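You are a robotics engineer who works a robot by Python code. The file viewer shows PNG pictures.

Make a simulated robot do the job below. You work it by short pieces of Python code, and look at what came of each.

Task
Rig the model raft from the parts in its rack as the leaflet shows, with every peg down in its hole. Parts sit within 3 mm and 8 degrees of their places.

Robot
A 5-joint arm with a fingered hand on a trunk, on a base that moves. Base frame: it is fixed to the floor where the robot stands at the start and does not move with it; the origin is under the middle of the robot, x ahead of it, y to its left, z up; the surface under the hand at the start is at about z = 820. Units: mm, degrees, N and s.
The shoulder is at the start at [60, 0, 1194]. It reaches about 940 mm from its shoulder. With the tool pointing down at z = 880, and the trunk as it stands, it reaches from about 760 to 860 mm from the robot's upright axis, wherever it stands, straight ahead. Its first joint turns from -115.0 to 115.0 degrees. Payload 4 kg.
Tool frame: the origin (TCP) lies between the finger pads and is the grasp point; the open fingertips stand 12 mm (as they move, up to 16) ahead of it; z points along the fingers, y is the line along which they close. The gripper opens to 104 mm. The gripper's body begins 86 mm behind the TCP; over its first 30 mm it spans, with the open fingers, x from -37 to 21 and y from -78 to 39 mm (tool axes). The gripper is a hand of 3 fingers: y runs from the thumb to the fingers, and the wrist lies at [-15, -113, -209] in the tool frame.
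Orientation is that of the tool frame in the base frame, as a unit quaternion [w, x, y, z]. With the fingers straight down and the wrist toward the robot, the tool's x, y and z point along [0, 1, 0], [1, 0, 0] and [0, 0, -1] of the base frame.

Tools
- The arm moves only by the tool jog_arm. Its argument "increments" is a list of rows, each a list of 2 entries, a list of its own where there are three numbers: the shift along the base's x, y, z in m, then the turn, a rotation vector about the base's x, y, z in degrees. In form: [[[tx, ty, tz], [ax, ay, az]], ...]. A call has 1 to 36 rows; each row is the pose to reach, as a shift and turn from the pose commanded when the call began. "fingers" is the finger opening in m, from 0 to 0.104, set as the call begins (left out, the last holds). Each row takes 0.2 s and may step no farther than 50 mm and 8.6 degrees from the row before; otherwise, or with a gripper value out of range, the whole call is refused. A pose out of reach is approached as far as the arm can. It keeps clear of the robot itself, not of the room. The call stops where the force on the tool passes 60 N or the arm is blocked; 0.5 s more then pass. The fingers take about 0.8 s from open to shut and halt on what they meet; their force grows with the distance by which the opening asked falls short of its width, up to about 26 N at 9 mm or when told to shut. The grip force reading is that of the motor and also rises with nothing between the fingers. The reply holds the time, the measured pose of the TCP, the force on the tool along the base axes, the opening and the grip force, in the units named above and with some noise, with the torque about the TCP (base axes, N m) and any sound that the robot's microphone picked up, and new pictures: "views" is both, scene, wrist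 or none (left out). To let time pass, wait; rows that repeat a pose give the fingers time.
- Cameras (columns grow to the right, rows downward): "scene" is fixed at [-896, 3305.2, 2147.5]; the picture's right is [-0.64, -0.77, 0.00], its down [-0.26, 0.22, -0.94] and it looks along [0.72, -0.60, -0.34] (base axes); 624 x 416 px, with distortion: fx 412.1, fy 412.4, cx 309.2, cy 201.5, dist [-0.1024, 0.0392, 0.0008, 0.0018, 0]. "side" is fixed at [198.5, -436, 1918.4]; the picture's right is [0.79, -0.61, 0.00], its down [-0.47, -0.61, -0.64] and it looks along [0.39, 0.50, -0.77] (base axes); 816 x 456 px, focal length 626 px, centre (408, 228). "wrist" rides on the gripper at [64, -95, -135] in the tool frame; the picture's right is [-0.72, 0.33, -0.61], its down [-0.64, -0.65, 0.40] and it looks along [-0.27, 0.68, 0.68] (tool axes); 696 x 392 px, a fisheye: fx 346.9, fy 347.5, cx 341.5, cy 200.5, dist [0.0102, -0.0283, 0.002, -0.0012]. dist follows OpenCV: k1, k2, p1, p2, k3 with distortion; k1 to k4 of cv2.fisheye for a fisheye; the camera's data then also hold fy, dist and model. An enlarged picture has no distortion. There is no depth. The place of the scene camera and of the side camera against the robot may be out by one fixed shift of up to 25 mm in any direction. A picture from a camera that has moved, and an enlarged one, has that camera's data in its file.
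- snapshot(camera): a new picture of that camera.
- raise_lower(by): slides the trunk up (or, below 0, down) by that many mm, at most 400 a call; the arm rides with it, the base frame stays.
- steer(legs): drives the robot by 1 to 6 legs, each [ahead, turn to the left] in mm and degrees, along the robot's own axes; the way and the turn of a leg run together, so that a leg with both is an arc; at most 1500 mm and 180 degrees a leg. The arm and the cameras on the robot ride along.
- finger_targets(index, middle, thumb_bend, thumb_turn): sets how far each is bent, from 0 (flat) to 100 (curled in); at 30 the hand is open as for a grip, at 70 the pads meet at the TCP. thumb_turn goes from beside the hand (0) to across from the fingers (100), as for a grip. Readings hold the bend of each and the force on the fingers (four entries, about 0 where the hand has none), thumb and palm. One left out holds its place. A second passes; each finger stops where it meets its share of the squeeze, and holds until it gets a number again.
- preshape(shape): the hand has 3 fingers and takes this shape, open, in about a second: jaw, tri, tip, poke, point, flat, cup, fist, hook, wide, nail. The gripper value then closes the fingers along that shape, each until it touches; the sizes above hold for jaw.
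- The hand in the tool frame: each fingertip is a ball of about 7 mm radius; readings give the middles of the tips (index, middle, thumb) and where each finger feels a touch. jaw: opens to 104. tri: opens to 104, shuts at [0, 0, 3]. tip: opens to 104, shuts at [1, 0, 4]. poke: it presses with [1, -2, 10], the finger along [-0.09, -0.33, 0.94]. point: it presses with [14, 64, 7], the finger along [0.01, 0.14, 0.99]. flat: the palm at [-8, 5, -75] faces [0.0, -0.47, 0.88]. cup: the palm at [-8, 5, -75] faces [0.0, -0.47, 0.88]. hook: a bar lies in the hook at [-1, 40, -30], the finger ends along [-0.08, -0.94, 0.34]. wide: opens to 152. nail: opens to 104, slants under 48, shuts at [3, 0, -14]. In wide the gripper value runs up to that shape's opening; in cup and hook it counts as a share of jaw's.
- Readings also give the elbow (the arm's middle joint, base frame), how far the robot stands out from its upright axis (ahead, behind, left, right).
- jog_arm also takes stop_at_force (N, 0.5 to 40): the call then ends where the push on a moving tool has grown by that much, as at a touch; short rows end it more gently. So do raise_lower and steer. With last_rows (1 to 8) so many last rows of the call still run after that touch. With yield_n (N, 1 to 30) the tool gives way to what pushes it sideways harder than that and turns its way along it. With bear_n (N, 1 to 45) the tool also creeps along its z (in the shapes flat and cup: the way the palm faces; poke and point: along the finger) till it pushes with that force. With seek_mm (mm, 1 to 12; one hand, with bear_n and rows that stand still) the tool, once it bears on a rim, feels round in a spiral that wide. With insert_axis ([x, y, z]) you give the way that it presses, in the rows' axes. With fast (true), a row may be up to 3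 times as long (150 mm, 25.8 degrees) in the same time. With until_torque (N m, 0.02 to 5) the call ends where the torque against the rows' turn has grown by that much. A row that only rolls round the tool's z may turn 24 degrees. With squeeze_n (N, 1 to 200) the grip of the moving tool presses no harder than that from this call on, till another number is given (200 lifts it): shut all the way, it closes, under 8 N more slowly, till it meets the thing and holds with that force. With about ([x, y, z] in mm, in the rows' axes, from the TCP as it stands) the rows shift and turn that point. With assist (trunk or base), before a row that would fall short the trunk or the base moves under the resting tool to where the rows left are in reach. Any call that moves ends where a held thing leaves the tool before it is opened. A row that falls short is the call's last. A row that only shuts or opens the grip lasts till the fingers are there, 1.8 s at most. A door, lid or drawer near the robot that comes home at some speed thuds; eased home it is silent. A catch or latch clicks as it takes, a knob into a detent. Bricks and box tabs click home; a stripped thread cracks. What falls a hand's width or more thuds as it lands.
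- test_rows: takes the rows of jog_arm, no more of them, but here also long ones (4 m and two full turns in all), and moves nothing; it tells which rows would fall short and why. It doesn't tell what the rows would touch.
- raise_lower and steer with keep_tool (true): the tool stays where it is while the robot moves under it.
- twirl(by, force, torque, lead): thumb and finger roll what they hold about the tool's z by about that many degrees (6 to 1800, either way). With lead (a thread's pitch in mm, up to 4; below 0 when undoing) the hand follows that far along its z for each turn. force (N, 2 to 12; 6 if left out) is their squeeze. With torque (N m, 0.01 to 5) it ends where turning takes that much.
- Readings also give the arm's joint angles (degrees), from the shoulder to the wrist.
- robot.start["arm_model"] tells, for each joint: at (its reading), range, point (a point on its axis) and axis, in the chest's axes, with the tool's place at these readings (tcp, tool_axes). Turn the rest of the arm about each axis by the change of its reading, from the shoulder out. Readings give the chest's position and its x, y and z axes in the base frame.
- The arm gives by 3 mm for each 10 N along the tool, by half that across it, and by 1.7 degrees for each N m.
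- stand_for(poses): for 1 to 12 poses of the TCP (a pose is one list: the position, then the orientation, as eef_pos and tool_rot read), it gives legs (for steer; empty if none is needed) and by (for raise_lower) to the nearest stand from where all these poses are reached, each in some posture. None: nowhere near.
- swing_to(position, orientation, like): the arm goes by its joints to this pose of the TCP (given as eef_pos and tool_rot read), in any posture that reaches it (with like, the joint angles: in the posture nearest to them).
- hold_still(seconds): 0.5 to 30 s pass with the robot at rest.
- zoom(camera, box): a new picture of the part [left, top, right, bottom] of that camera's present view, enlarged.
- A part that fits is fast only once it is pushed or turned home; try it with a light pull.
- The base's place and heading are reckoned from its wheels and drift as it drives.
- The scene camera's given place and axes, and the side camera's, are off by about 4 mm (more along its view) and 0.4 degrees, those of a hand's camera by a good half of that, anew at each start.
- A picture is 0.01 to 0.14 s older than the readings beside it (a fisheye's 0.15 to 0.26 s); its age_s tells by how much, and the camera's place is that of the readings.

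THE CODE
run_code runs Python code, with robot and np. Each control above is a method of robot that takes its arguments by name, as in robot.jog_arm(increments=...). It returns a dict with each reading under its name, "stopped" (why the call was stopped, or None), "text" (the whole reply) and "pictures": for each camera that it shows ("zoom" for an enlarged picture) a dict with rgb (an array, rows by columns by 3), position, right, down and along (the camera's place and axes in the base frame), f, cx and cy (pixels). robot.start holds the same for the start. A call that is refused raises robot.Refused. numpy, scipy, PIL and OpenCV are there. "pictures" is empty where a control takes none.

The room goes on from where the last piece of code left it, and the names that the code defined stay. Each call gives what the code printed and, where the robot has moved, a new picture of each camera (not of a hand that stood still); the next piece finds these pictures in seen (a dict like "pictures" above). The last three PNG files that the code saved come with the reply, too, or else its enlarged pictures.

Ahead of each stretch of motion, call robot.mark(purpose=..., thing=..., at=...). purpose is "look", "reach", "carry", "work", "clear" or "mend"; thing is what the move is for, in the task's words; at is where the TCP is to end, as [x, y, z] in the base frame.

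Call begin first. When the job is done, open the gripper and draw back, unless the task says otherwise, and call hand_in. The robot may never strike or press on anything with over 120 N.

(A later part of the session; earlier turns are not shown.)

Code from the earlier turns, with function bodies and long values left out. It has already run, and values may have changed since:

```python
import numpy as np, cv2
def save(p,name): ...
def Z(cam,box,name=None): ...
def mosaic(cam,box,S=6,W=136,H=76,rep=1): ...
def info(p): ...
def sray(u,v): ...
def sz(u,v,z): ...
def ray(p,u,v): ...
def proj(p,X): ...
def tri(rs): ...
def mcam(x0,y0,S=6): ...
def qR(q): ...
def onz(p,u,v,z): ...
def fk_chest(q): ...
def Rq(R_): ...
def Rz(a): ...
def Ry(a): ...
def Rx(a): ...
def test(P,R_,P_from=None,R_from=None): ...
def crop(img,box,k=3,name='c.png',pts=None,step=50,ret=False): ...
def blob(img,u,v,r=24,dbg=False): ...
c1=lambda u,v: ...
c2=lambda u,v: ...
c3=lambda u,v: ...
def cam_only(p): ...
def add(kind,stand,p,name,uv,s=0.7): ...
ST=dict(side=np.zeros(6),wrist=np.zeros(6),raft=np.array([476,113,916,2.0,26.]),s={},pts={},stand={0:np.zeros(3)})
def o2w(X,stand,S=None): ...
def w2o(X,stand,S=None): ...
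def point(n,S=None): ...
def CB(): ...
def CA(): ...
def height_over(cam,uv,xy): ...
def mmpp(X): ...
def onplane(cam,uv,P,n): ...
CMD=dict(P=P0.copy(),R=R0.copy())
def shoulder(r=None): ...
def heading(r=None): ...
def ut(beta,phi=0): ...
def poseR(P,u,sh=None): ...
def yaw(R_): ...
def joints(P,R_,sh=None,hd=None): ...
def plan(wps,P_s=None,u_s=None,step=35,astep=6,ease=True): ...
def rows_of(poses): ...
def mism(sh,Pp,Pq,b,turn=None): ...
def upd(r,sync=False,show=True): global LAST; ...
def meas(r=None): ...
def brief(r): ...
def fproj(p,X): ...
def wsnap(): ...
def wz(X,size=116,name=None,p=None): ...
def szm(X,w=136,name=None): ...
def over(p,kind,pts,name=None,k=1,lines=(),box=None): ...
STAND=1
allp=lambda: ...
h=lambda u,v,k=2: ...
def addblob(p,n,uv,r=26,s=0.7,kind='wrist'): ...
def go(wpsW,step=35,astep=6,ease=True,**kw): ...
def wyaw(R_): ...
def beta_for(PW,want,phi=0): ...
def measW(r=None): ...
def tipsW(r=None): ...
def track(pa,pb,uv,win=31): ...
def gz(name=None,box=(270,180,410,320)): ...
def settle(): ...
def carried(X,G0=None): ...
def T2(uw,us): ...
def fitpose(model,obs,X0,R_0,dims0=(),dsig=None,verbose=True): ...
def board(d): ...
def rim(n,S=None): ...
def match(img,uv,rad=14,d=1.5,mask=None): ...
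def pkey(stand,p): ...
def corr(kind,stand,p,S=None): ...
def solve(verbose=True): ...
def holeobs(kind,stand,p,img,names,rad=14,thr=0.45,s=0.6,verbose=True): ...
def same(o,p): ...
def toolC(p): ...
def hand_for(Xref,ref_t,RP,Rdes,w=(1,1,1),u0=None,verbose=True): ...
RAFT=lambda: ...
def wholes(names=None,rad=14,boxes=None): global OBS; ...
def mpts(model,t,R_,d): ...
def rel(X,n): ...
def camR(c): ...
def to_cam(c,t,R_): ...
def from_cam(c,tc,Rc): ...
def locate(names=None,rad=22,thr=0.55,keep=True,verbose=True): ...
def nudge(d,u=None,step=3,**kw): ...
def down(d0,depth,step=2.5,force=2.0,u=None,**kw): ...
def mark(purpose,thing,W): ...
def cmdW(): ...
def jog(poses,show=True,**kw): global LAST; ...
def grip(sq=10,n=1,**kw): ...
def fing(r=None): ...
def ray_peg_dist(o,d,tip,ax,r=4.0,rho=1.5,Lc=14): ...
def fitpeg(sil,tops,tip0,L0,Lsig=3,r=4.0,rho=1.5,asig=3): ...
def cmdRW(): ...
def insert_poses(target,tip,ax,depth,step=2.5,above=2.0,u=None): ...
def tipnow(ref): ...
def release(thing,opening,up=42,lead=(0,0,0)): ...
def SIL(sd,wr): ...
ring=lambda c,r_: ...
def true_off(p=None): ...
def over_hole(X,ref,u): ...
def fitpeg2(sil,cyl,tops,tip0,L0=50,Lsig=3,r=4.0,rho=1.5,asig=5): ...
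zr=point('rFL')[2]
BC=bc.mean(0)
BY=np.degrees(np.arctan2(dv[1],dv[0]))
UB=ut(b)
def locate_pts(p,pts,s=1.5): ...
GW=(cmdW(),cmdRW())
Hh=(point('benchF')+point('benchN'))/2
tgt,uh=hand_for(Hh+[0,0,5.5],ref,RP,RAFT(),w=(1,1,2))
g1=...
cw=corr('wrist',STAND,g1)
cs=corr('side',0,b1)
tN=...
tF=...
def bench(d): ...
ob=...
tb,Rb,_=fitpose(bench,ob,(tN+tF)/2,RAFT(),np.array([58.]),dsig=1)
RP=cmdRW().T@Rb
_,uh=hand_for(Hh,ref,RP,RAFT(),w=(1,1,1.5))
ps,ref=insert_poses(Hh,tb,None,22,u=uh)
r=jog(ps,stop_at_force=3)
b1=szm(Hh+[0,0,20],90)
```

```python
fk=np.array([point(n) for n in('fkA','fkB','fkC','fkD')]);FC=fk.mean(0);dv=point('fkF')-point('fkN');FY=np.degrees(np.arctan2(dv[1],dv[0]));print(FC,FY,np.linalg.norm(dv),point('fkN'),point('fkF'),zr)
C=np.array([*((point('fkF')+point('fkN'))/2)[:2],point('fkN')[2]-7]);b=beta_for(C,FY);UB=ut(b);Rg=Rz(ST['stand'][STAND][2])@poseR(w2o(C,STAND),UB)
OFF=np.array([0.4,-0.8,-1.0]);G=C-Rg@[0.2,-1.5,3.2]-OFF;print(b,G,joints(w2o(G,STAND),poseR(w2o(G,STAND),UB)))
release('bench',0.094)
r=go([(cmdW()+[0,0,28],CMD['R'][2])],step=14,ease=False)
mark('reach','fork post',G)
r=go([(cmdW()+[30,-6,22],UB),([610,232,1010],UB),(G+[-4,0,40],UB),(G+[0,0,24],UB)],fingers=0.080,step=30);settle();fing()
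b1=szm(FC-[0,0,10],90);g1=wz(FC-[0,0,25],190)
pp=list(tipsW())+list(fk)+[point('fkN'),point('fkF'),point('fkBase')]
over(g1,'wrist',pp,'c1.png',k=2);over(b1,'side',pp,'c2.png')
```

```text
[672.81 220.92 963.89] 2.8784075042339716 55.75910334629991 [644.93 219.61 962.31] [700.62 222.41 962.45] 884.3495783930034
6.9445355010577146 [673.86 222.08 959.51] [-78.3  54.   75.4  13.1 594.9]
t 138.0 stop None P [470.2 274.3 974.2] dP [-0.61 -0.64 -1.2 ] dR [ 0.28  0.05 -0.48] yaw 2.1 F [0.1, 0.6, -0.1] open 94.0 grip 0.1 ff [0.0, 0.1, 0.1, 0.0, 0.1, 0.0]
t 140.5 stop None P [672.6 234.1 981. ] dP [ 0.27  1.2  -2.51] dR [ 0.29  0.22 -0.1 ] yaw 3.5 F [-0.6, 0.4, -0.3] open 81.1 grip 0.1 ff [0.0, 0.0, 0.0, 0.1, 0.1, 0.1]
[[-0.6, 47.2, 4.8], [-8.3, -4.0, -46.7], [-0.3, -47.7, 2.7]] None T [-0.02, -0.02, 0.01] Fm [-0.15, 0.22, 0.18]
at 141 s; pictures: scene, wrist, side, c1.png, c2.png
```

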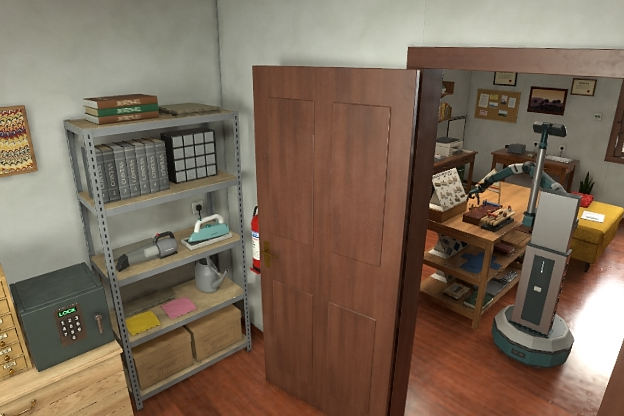

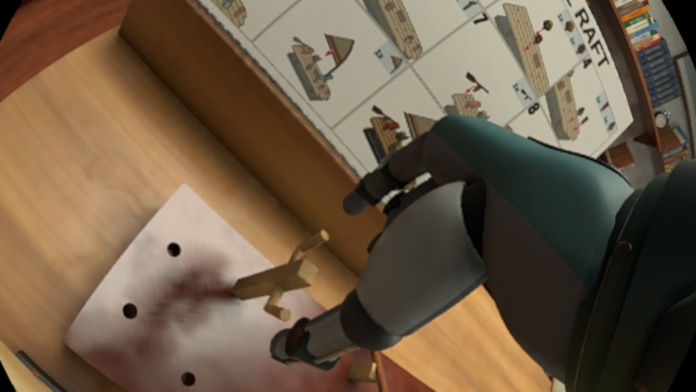

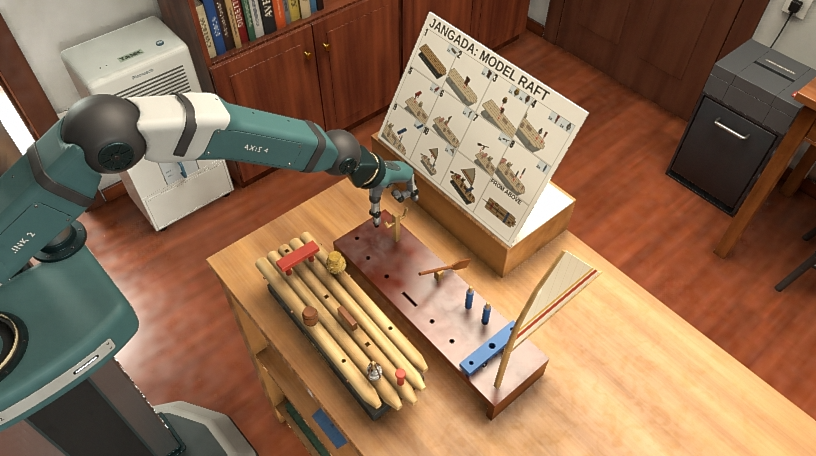

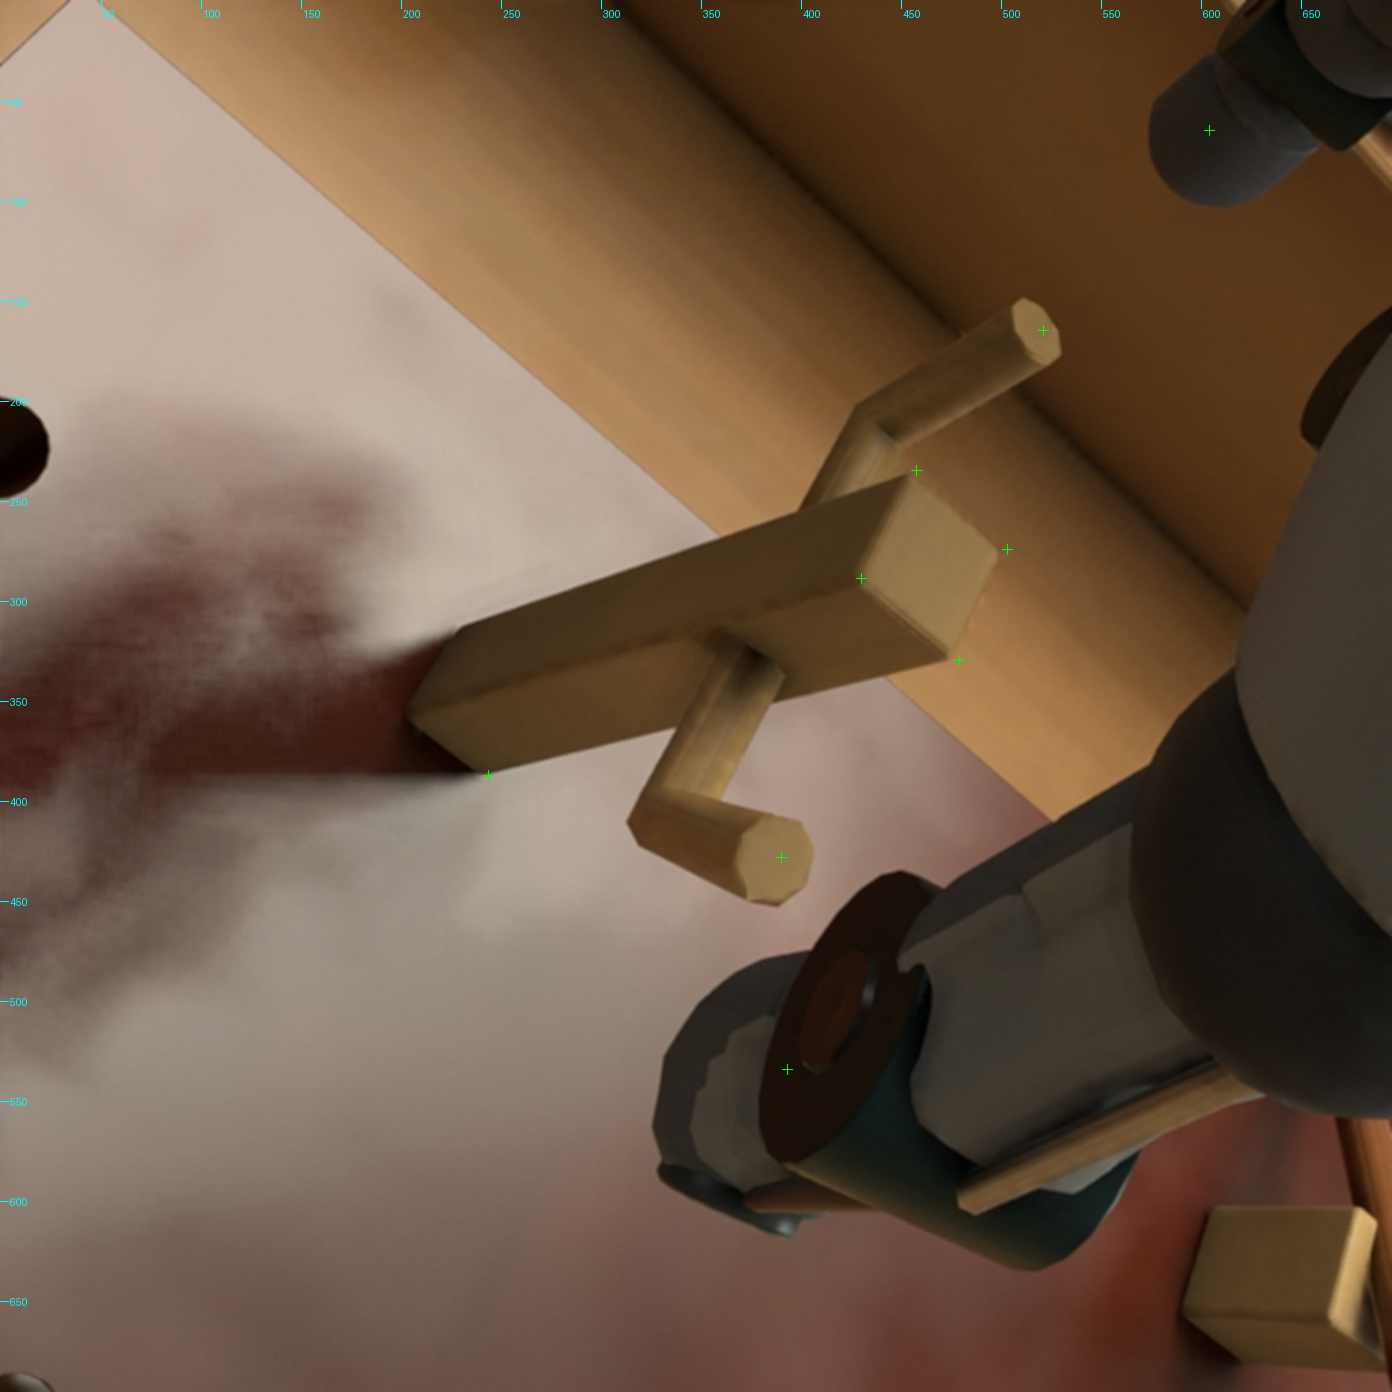

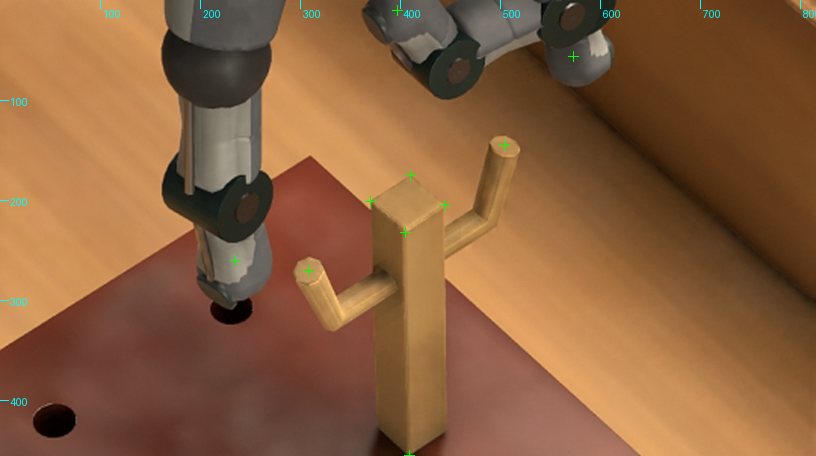

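```python
cw=locate_pts(g1,[(n,h(*uv)) for n,uv in dict(fkF=(1037,331),fkN=(774,860),fkBase=(484,775),fkA=(908,473),fkB=(1001,555),fkC=(950,662),fkD=(853,583)).items()]);a_,b_=true_off(g1);print(a_,b_)
cs=corr('side',0,b1);X,e=tri([ray(cw,*h(1221,135)),ray(cs,579,57)]);print('index tip',cmdRW().T@(X-cmdW()),e,X-tipsW()[0])
```

```text
corr [ 0.32 -0.06  0.58 -0.03  0.01  0.  ] rms 0.45
[ 1.88 -1.14 -0.99] [ 0.18  1.1  -2.31]
index tip [-0.82 47.94  6.48] [np.float64(0.2384028581963141), np.float64(0.23840285819631293)] [ 0.6  -1.43  0.84]
at 141 s; pictures: none, as the robot has not moved
```

```python
OFF=np.array([0.9,-0.4,-1.3]);G=C-Rg@[0.0,-1.8,3.3]-OFF
r=go([(G,UB)],step=9,ease=False,stop_at_force=3)
r=grip(9);fing();print(tipsW()-C)
b1=szm(FC-[0,0,10],90,'c2.png');g0=wz(FC-[0,0,25],190,'c1.png')
```

```text
t 142.3 stop None P [672.  234.3 959.9] dP [-0.12  1.58  0.02] dR [ 0.29  0.22 -0.08] yaw 3.5 F [-0.7, -0.2, 0.4] open 81.1 grip 0.0 ff [0.1, 0.0, 0.0, 0.0, 0.0, 0.1]
t 144.2 stop None P [672.7 234.7 959.7] dP [ 0.58  1.98 -0.18] dR [ 0.37  0.14 -0.08] yaw 3.5 F [1.9, 4.3, 0.5] open 37.8 grip 8.6 ff [3.7, 0.0, 0.1, 0.1, 0.6, 0.0]
[[1.0, 21.9, 2.9], [-9.3, -4.0, -52.6], [2.1, -22.9, 1.5]] [[-3.0, 22.3, 4.6], None, [-4.0, -28.2, 5.9]] T [0.07, 0.0, 0.05] Fm [0.21, 0.5, -0.03]
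[[ 23.31   4.62   1.35]
 [ -2.25  -0.55  57.72]
 [-21.5    3.62   2.71]]
at 144 s; pictures: scene, wrist, side, c2.png, c1.png
```

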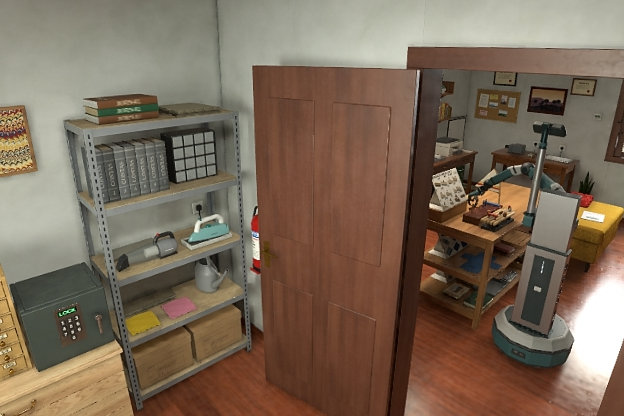

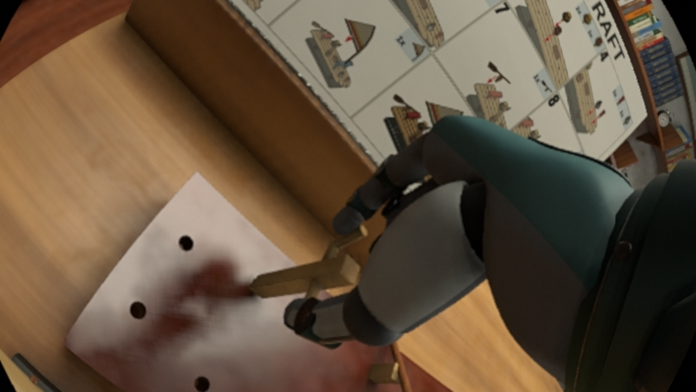

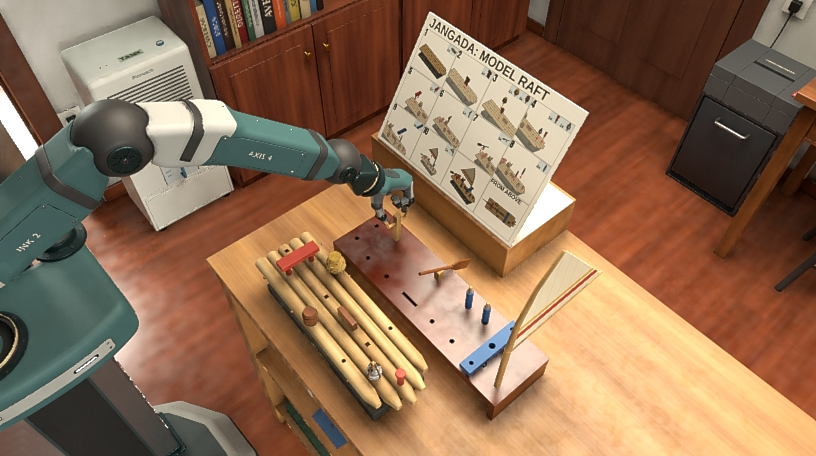

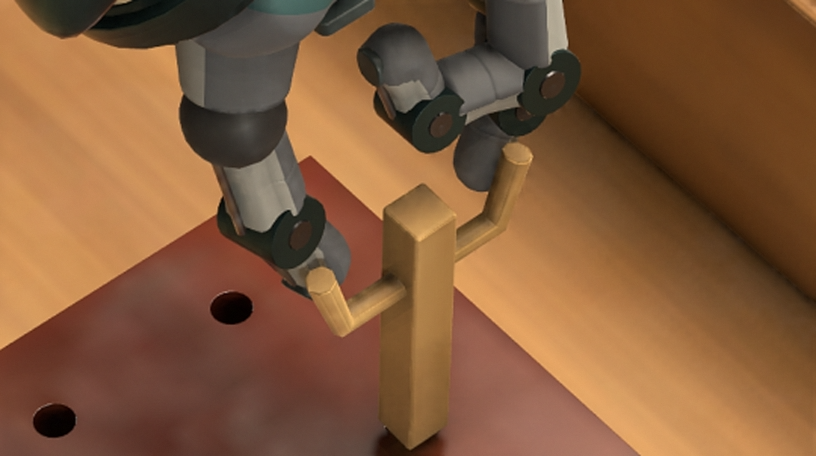

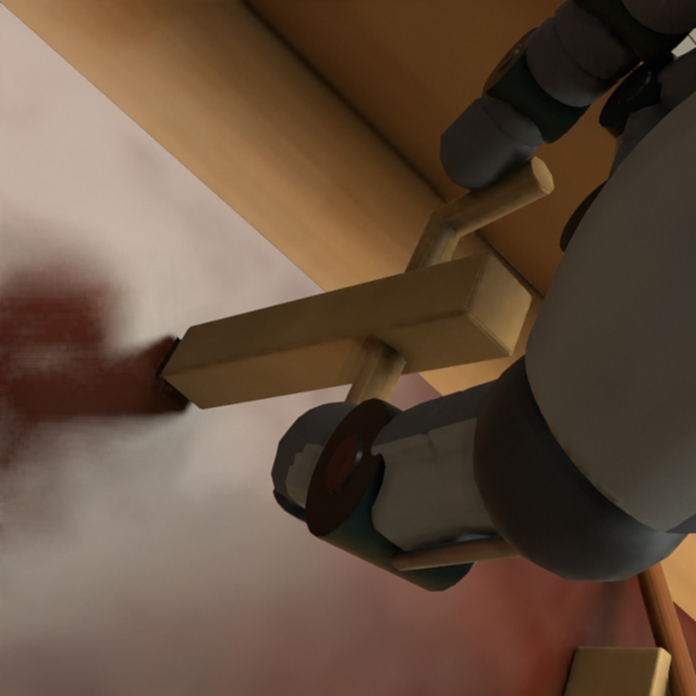

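```python
mark('mend','fork post',cmdW()+[0,0,20])
r=jog([(CMD['P'].copy(),CMD['R'].copy())],fingers=0.072)
r=go([(cmdW()+[0,0,21],UB)],step=11,ease=False)
r=jog([(CMD['P'].copy(),CMD['R'].copy())],fingers=0.0155);settle();fing()
b1=szm(FC-[0,0,10],80);g1=wz(FC-[0,0,25],190)
pp=list(tipsW())+list(fk)+[point('fkN'),point('fkF'),point('fkBase')]
over(g1,'wrist',pp,'c1.png',k=2);over(b1,'side',pp,'c2.png',k=2)
```

```text
t 146.4 stop None P [671.5 234.1 959.2] dP [-0.62  1.38 -0.68] dR [ 0.37  0.14 -0.08] yaw 3.5 F [0.0, 0.1, 0.4] open 68.4 grip 0.2 ff [0.0, 0.1, 0.0, 0.0, 0.0, 0.0]
t 147.4 stop None P [672.5 232.8 979.7] dP [ 0.38  0.08 -1.18] dR [ 0.05  0.13 -0.16] yaw 3.5 F [0.4, -0.2, 0.3] open 68.6 grip 0.0 ff [0.1, 0.1, 0.1, 0.0, 0.0, 0.1]
t 149.7 stop None P [672.5 232.7 979.5] dP [ 0.38 -0.02 -1.38] dR [ 0.05  0.13 -0.16] yaw 3.5 F [0.4, -0.1, -0.3] open 15.4 grip 0.1 ff [0.1, 0.0, 0.1, 0.0, 0.0, 0.0]
[[-0.3, 13.6, 3.5], [-9.6, -3.1, -46.8], [0.4, -15.9, 3.7]] None T [-0.02, 0.03, -0.04] Fm [-0.25, 0.08, 0.01]
at 150 s; pictures: scene, wrist, side, c1.png, c2.png
```

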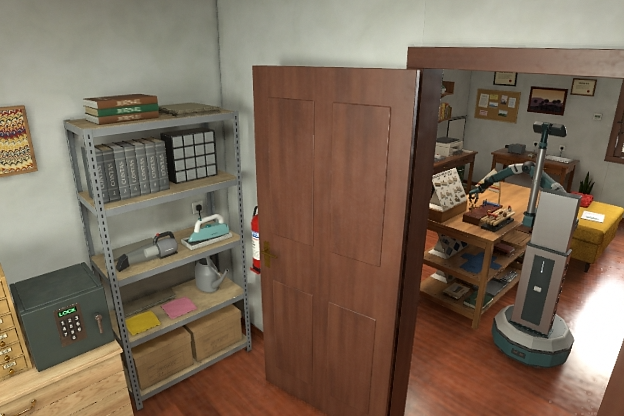

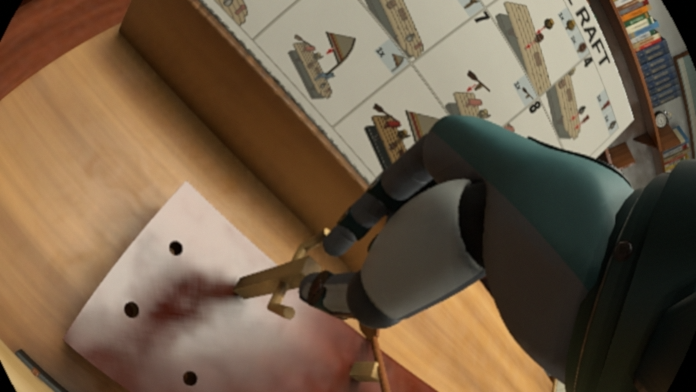

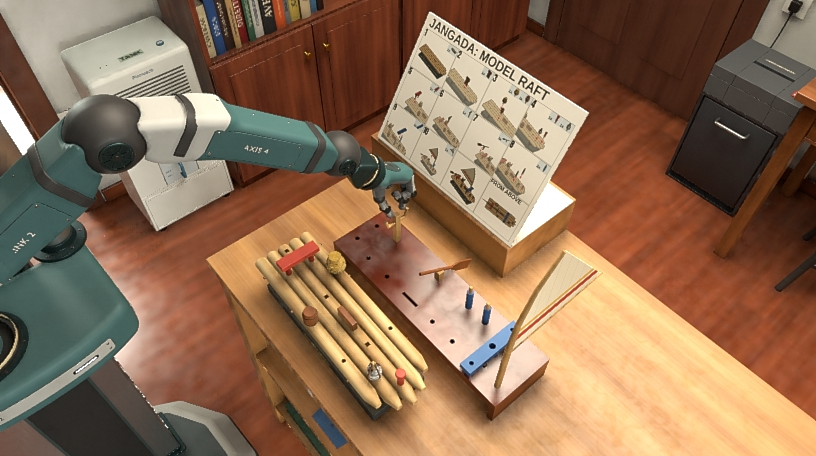

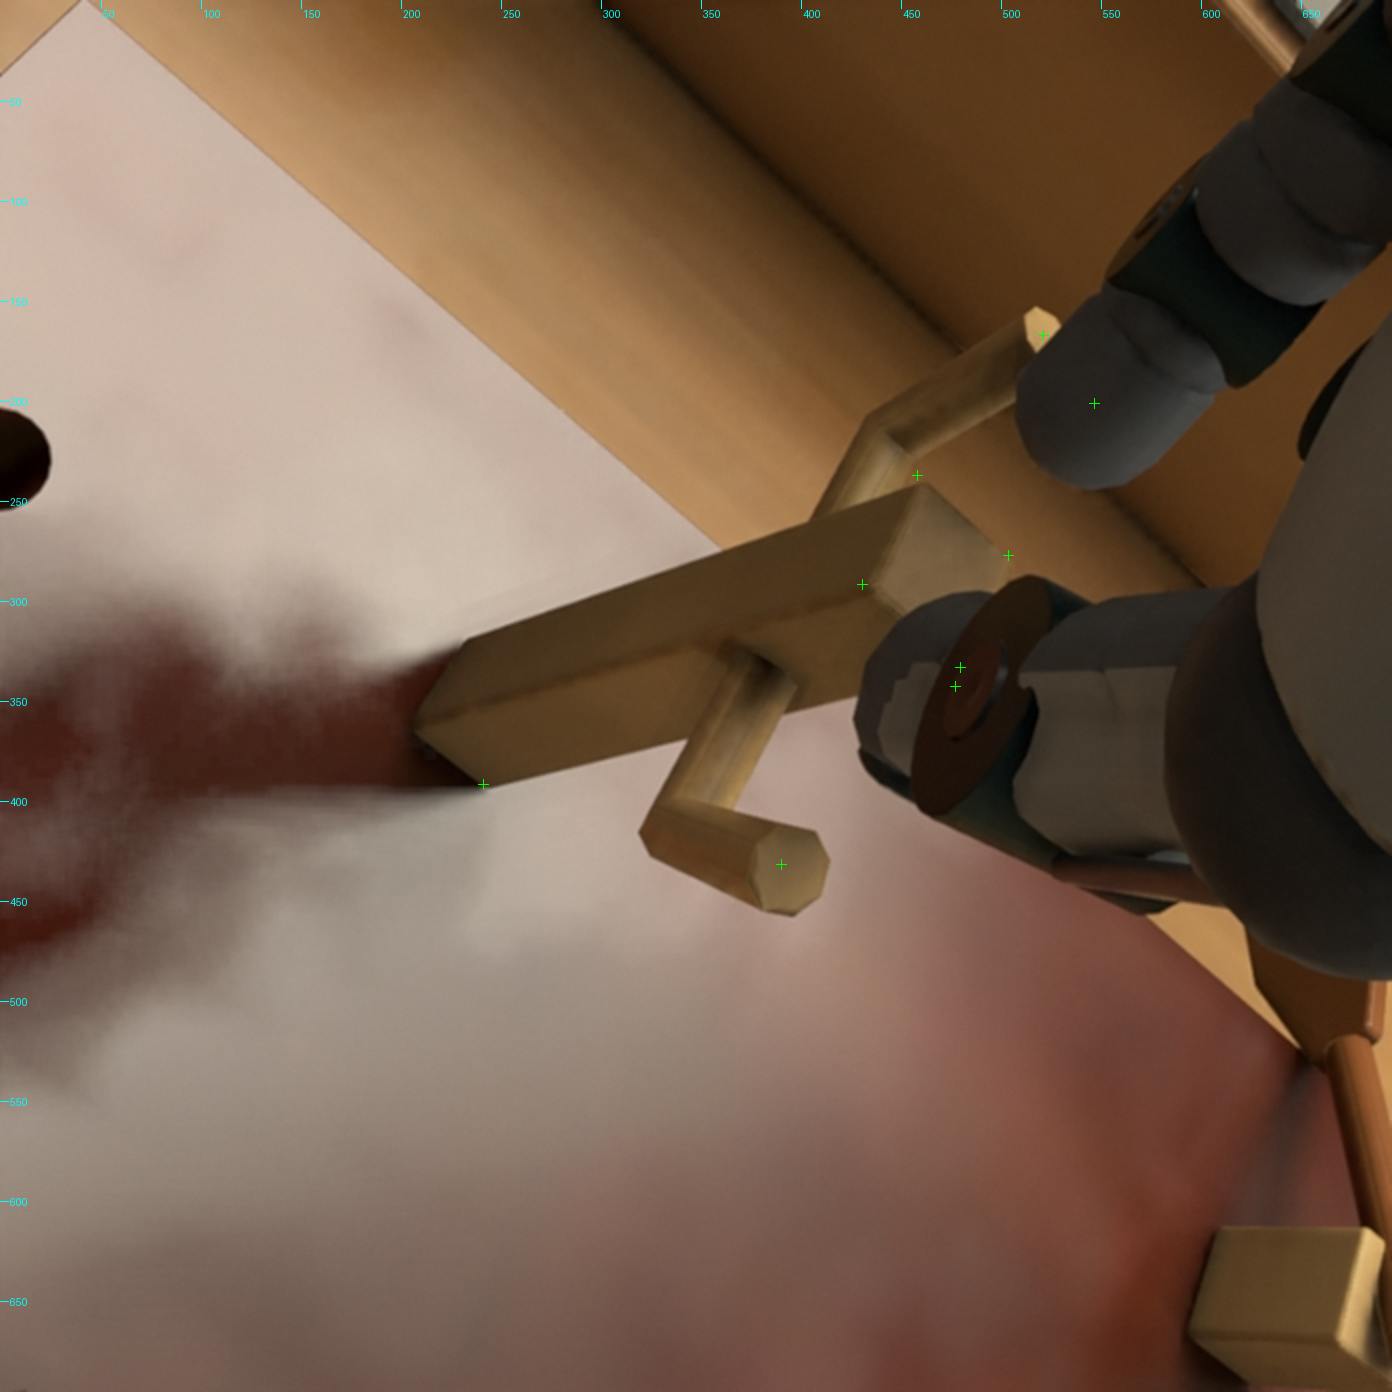

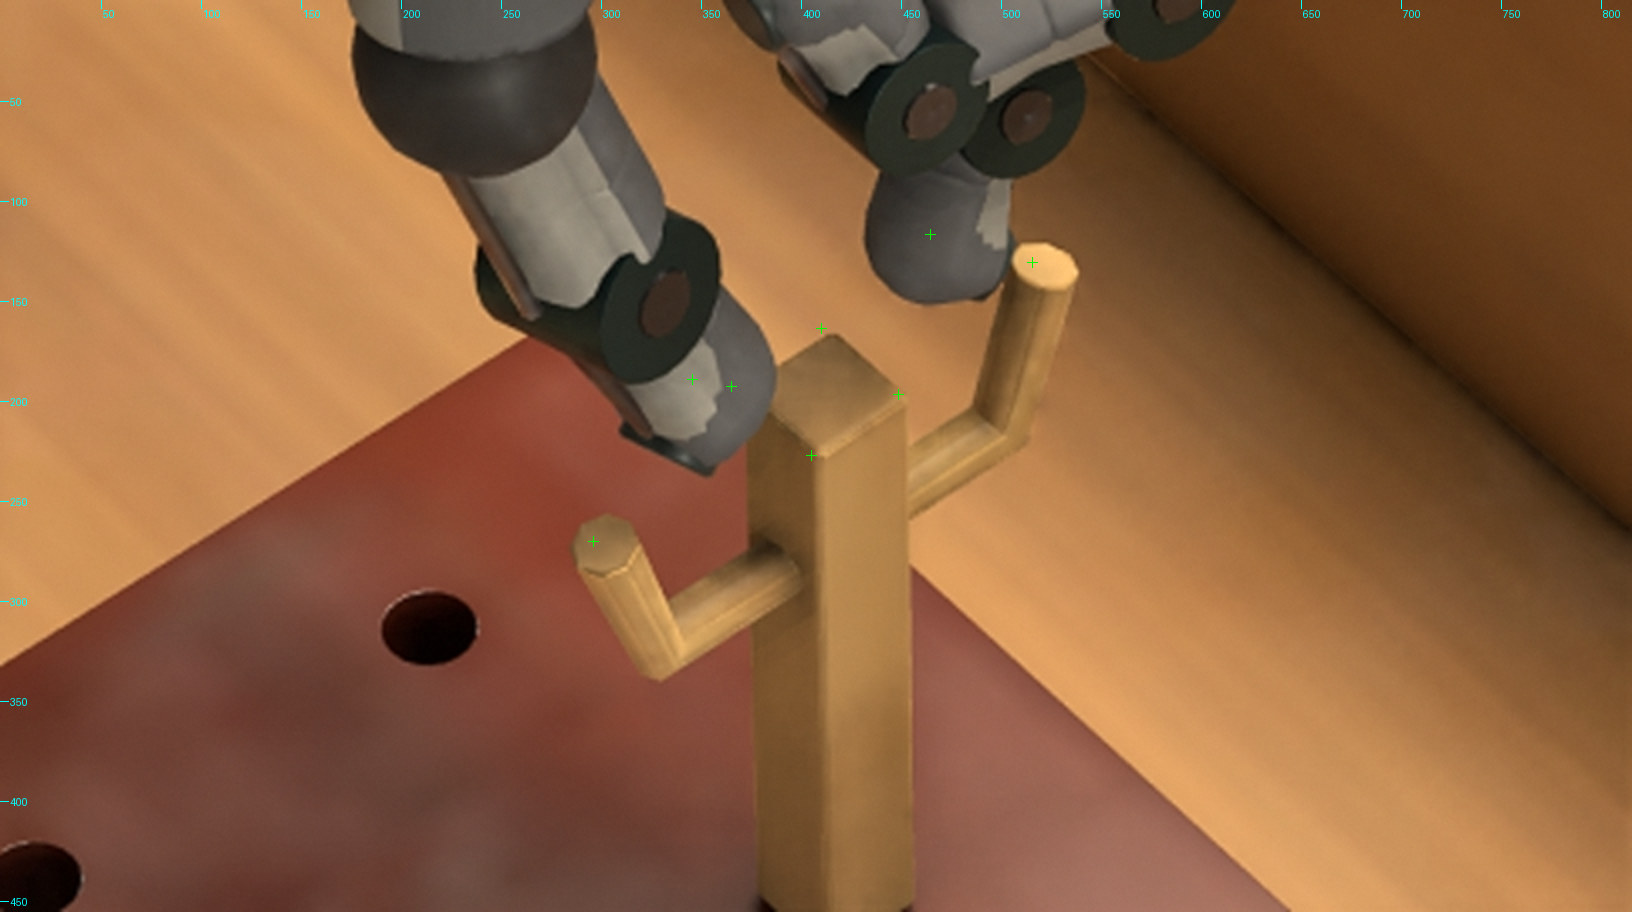

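```python
cs=corr('side',0,b1)
fN=onz(cs,*h(606,545),point('fkN')[2]);fF=onz(cs,*h(1045,266),point('fkF')[2]);FC2=(fN+fF)/2;dv=fF-fN;FY=np.degrees(np.arctan2(dv[1],dv[0]));print(FC2,FY)
cw=locate_pts(g1,[(fN,h(789,872)),(fF,h(1047,333)),('oarBase',h(1255,1392))][:2]);print(true_off(g1))
X,e=tri([ray(cw,*h(1096,411)),ray(cs,*h(937,235))]);Rw=cmdRW();tI=Rw.T@(X-cmdW());print(tI,e)
mid=X+Rw@[0.3,-14.7,0];print('pinch centre rel. post',Rz(-FY)@(mid-FC2))
```

```text
[673.43 219.77 962.38] 2.8181238768620815
corr [ 0.66 -0.47 -0.34 -0.02 -0.04 -0.1 ] rms 0.83
(array([ 1.81, -1.56, -0.5 ]), array([ 0.38, -0.03, -1.38]))
[-1.18 13.9   4.71] [np.float64(0.26353546277513085), np.float64(0.26353546277492385)]
pinch centre rel. post [-0.47  0.68 13.93]
at 150 s; pictures: none, as the robot has not moved
```

```python
mark('reach','fork post',cmdW()+[0.6,-0.7,-19.5])
r=down(Rz(FY)@[0.6,-0.8,-1.5],19.5,step=4,force=2.5)
if not r['stopped']: r=grip(9);fing()
b1=szm(FC-[0,0,10],80,'c2.png');g0=wz(FC-[0,0,25],190,'c1.png')
```

```text
t 151.9 stop None P [671.8 231.7 960.7] dP [-0.97 -0.26 -0.68] dR [ 0.05  0.13 -0.1 ] yaw 3.5 F [0.3, 0.5, 1.0] open 16.1 grip 0.1 ff [1.6, 0.0, 0.1, 0.1, 1.4, 0.0]
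t 152.6 stop None P [671.4 231.3 961.3] dP [-1.37 -0.66 -0.08] dR [ 0.05  0.13 -0.1 ] yaw 3.5 F [0.5, -0.2, 0.1] open 3.8 grip 8.7 ff [3.7, 0.1, 0.0, 0.0, 3.5, 0.0]
[[0.6, 8.4, 5.2], [-9.6, -3.1, -46.8], [-0.2, -13.6, 2.7]] [[0.5, 5.0, 4.8], None, [0.3, -6.9, 2.7]] T [-0.01, 0.03, 0.03] Fm [-0.15, -0.1, 1.05]
at 153 s; pictures: scene, wrist, side, c2.png, c1.png
```

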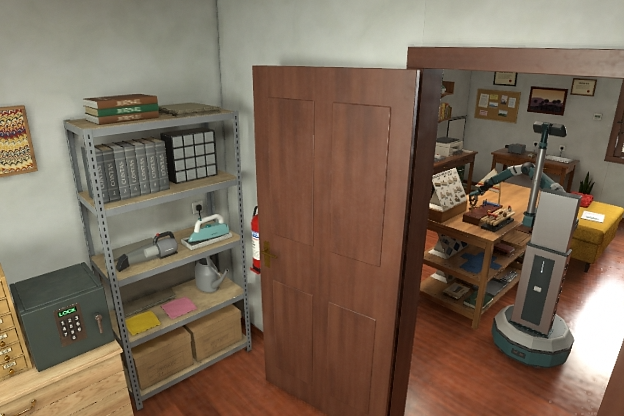

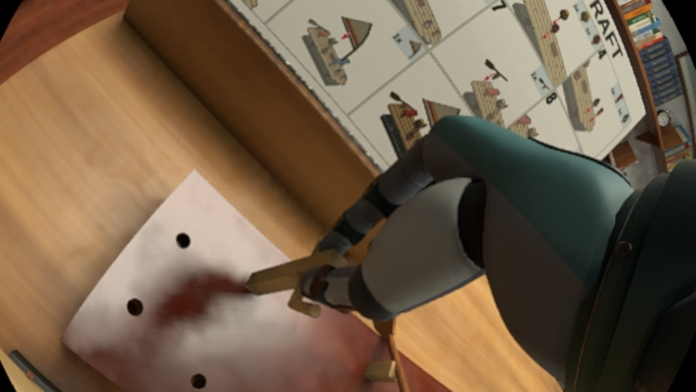

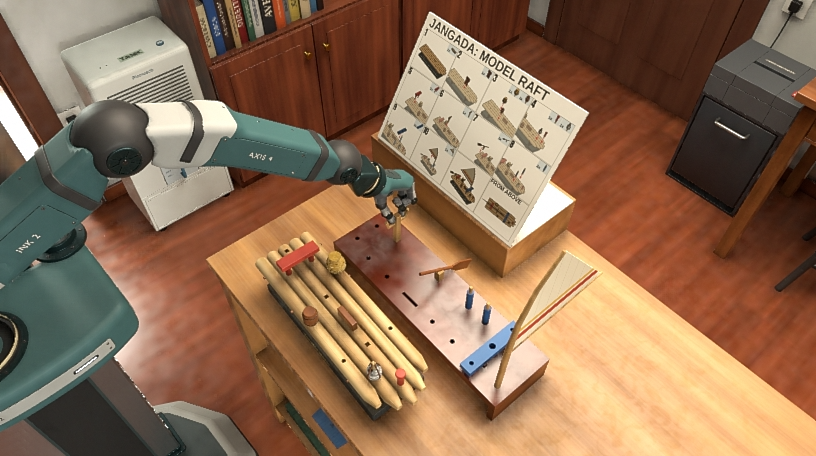

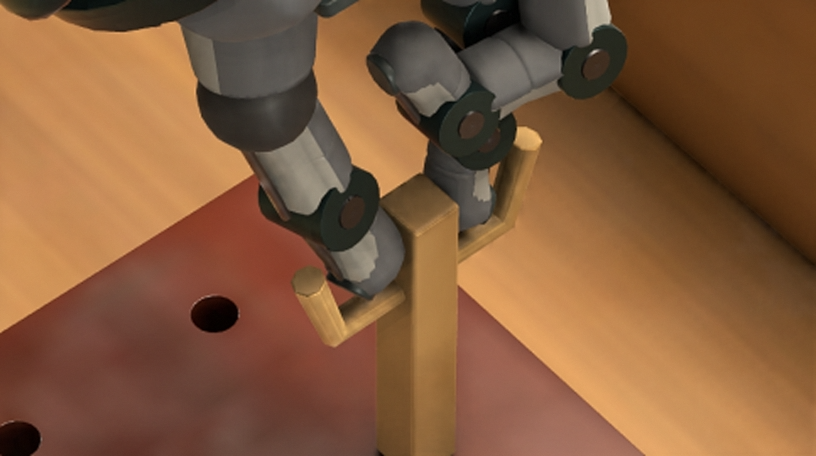

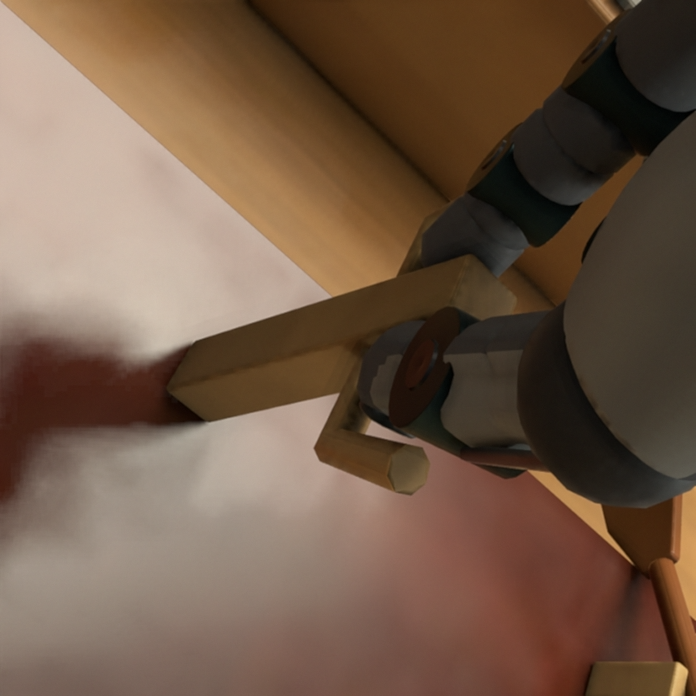

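```python
GW=(cmdW(),cmdRW());Hh=point('fork')
mark('carry','fork post',[Hh[0],Hh[1],GW[0][2]+23])
r=go([(cmdW()+[0,0,24],UB)],step=8,ease=False,stop_at_force=4)
if not r['stopped']:
    r=go([(cmdW()+[-6,-1,36],UB)],step=20);settle();fing()
    X=cmdW()+[0,0,-45]
    b1=szm(X,110);g1=wz(X,190)
    over(g1,'wrist',[],'c1.png',k=2);over(b1,'side',[],'c2.png',k=2)
```

```text
t 154.0 stop None P [672.3 233.8 985.3] dP [-0.47  1.84 -0.08] dR [ 0.05  0.13 -0.1 ] yaw 3.5 F [-0.5, -0.8, 0.3] open 4.9 grip 9.5 ff [8.7, 0.0, 0.1, 0.0, 8.9, 0.0]
t 155.2 stop None P [ 666.2  231.2 1019.2] dP [-0.58  0.3  -2.18] dR [0.12 0.21 0.03] yaw 3.5 F [-0.3, 0.8, 1.0] open 4.8 grip 8.9 ff [8.8, 0.0, 0.0, 0.1, 8.8, 0.0]
[[1.0, 10.1, 5.4], [-9.5, -3.2, -57.7], [-0.1, -12.2, 3.2]] [[0.6, 4.2, 4.4], None, [0.2, -6.6, 2.9]] T [-0.01, 0.01, 0.0] Fm [0.53, -0.01, -0.12]
at 156 s; pictures: scene, wrist, side, c1.png, c2.png
```

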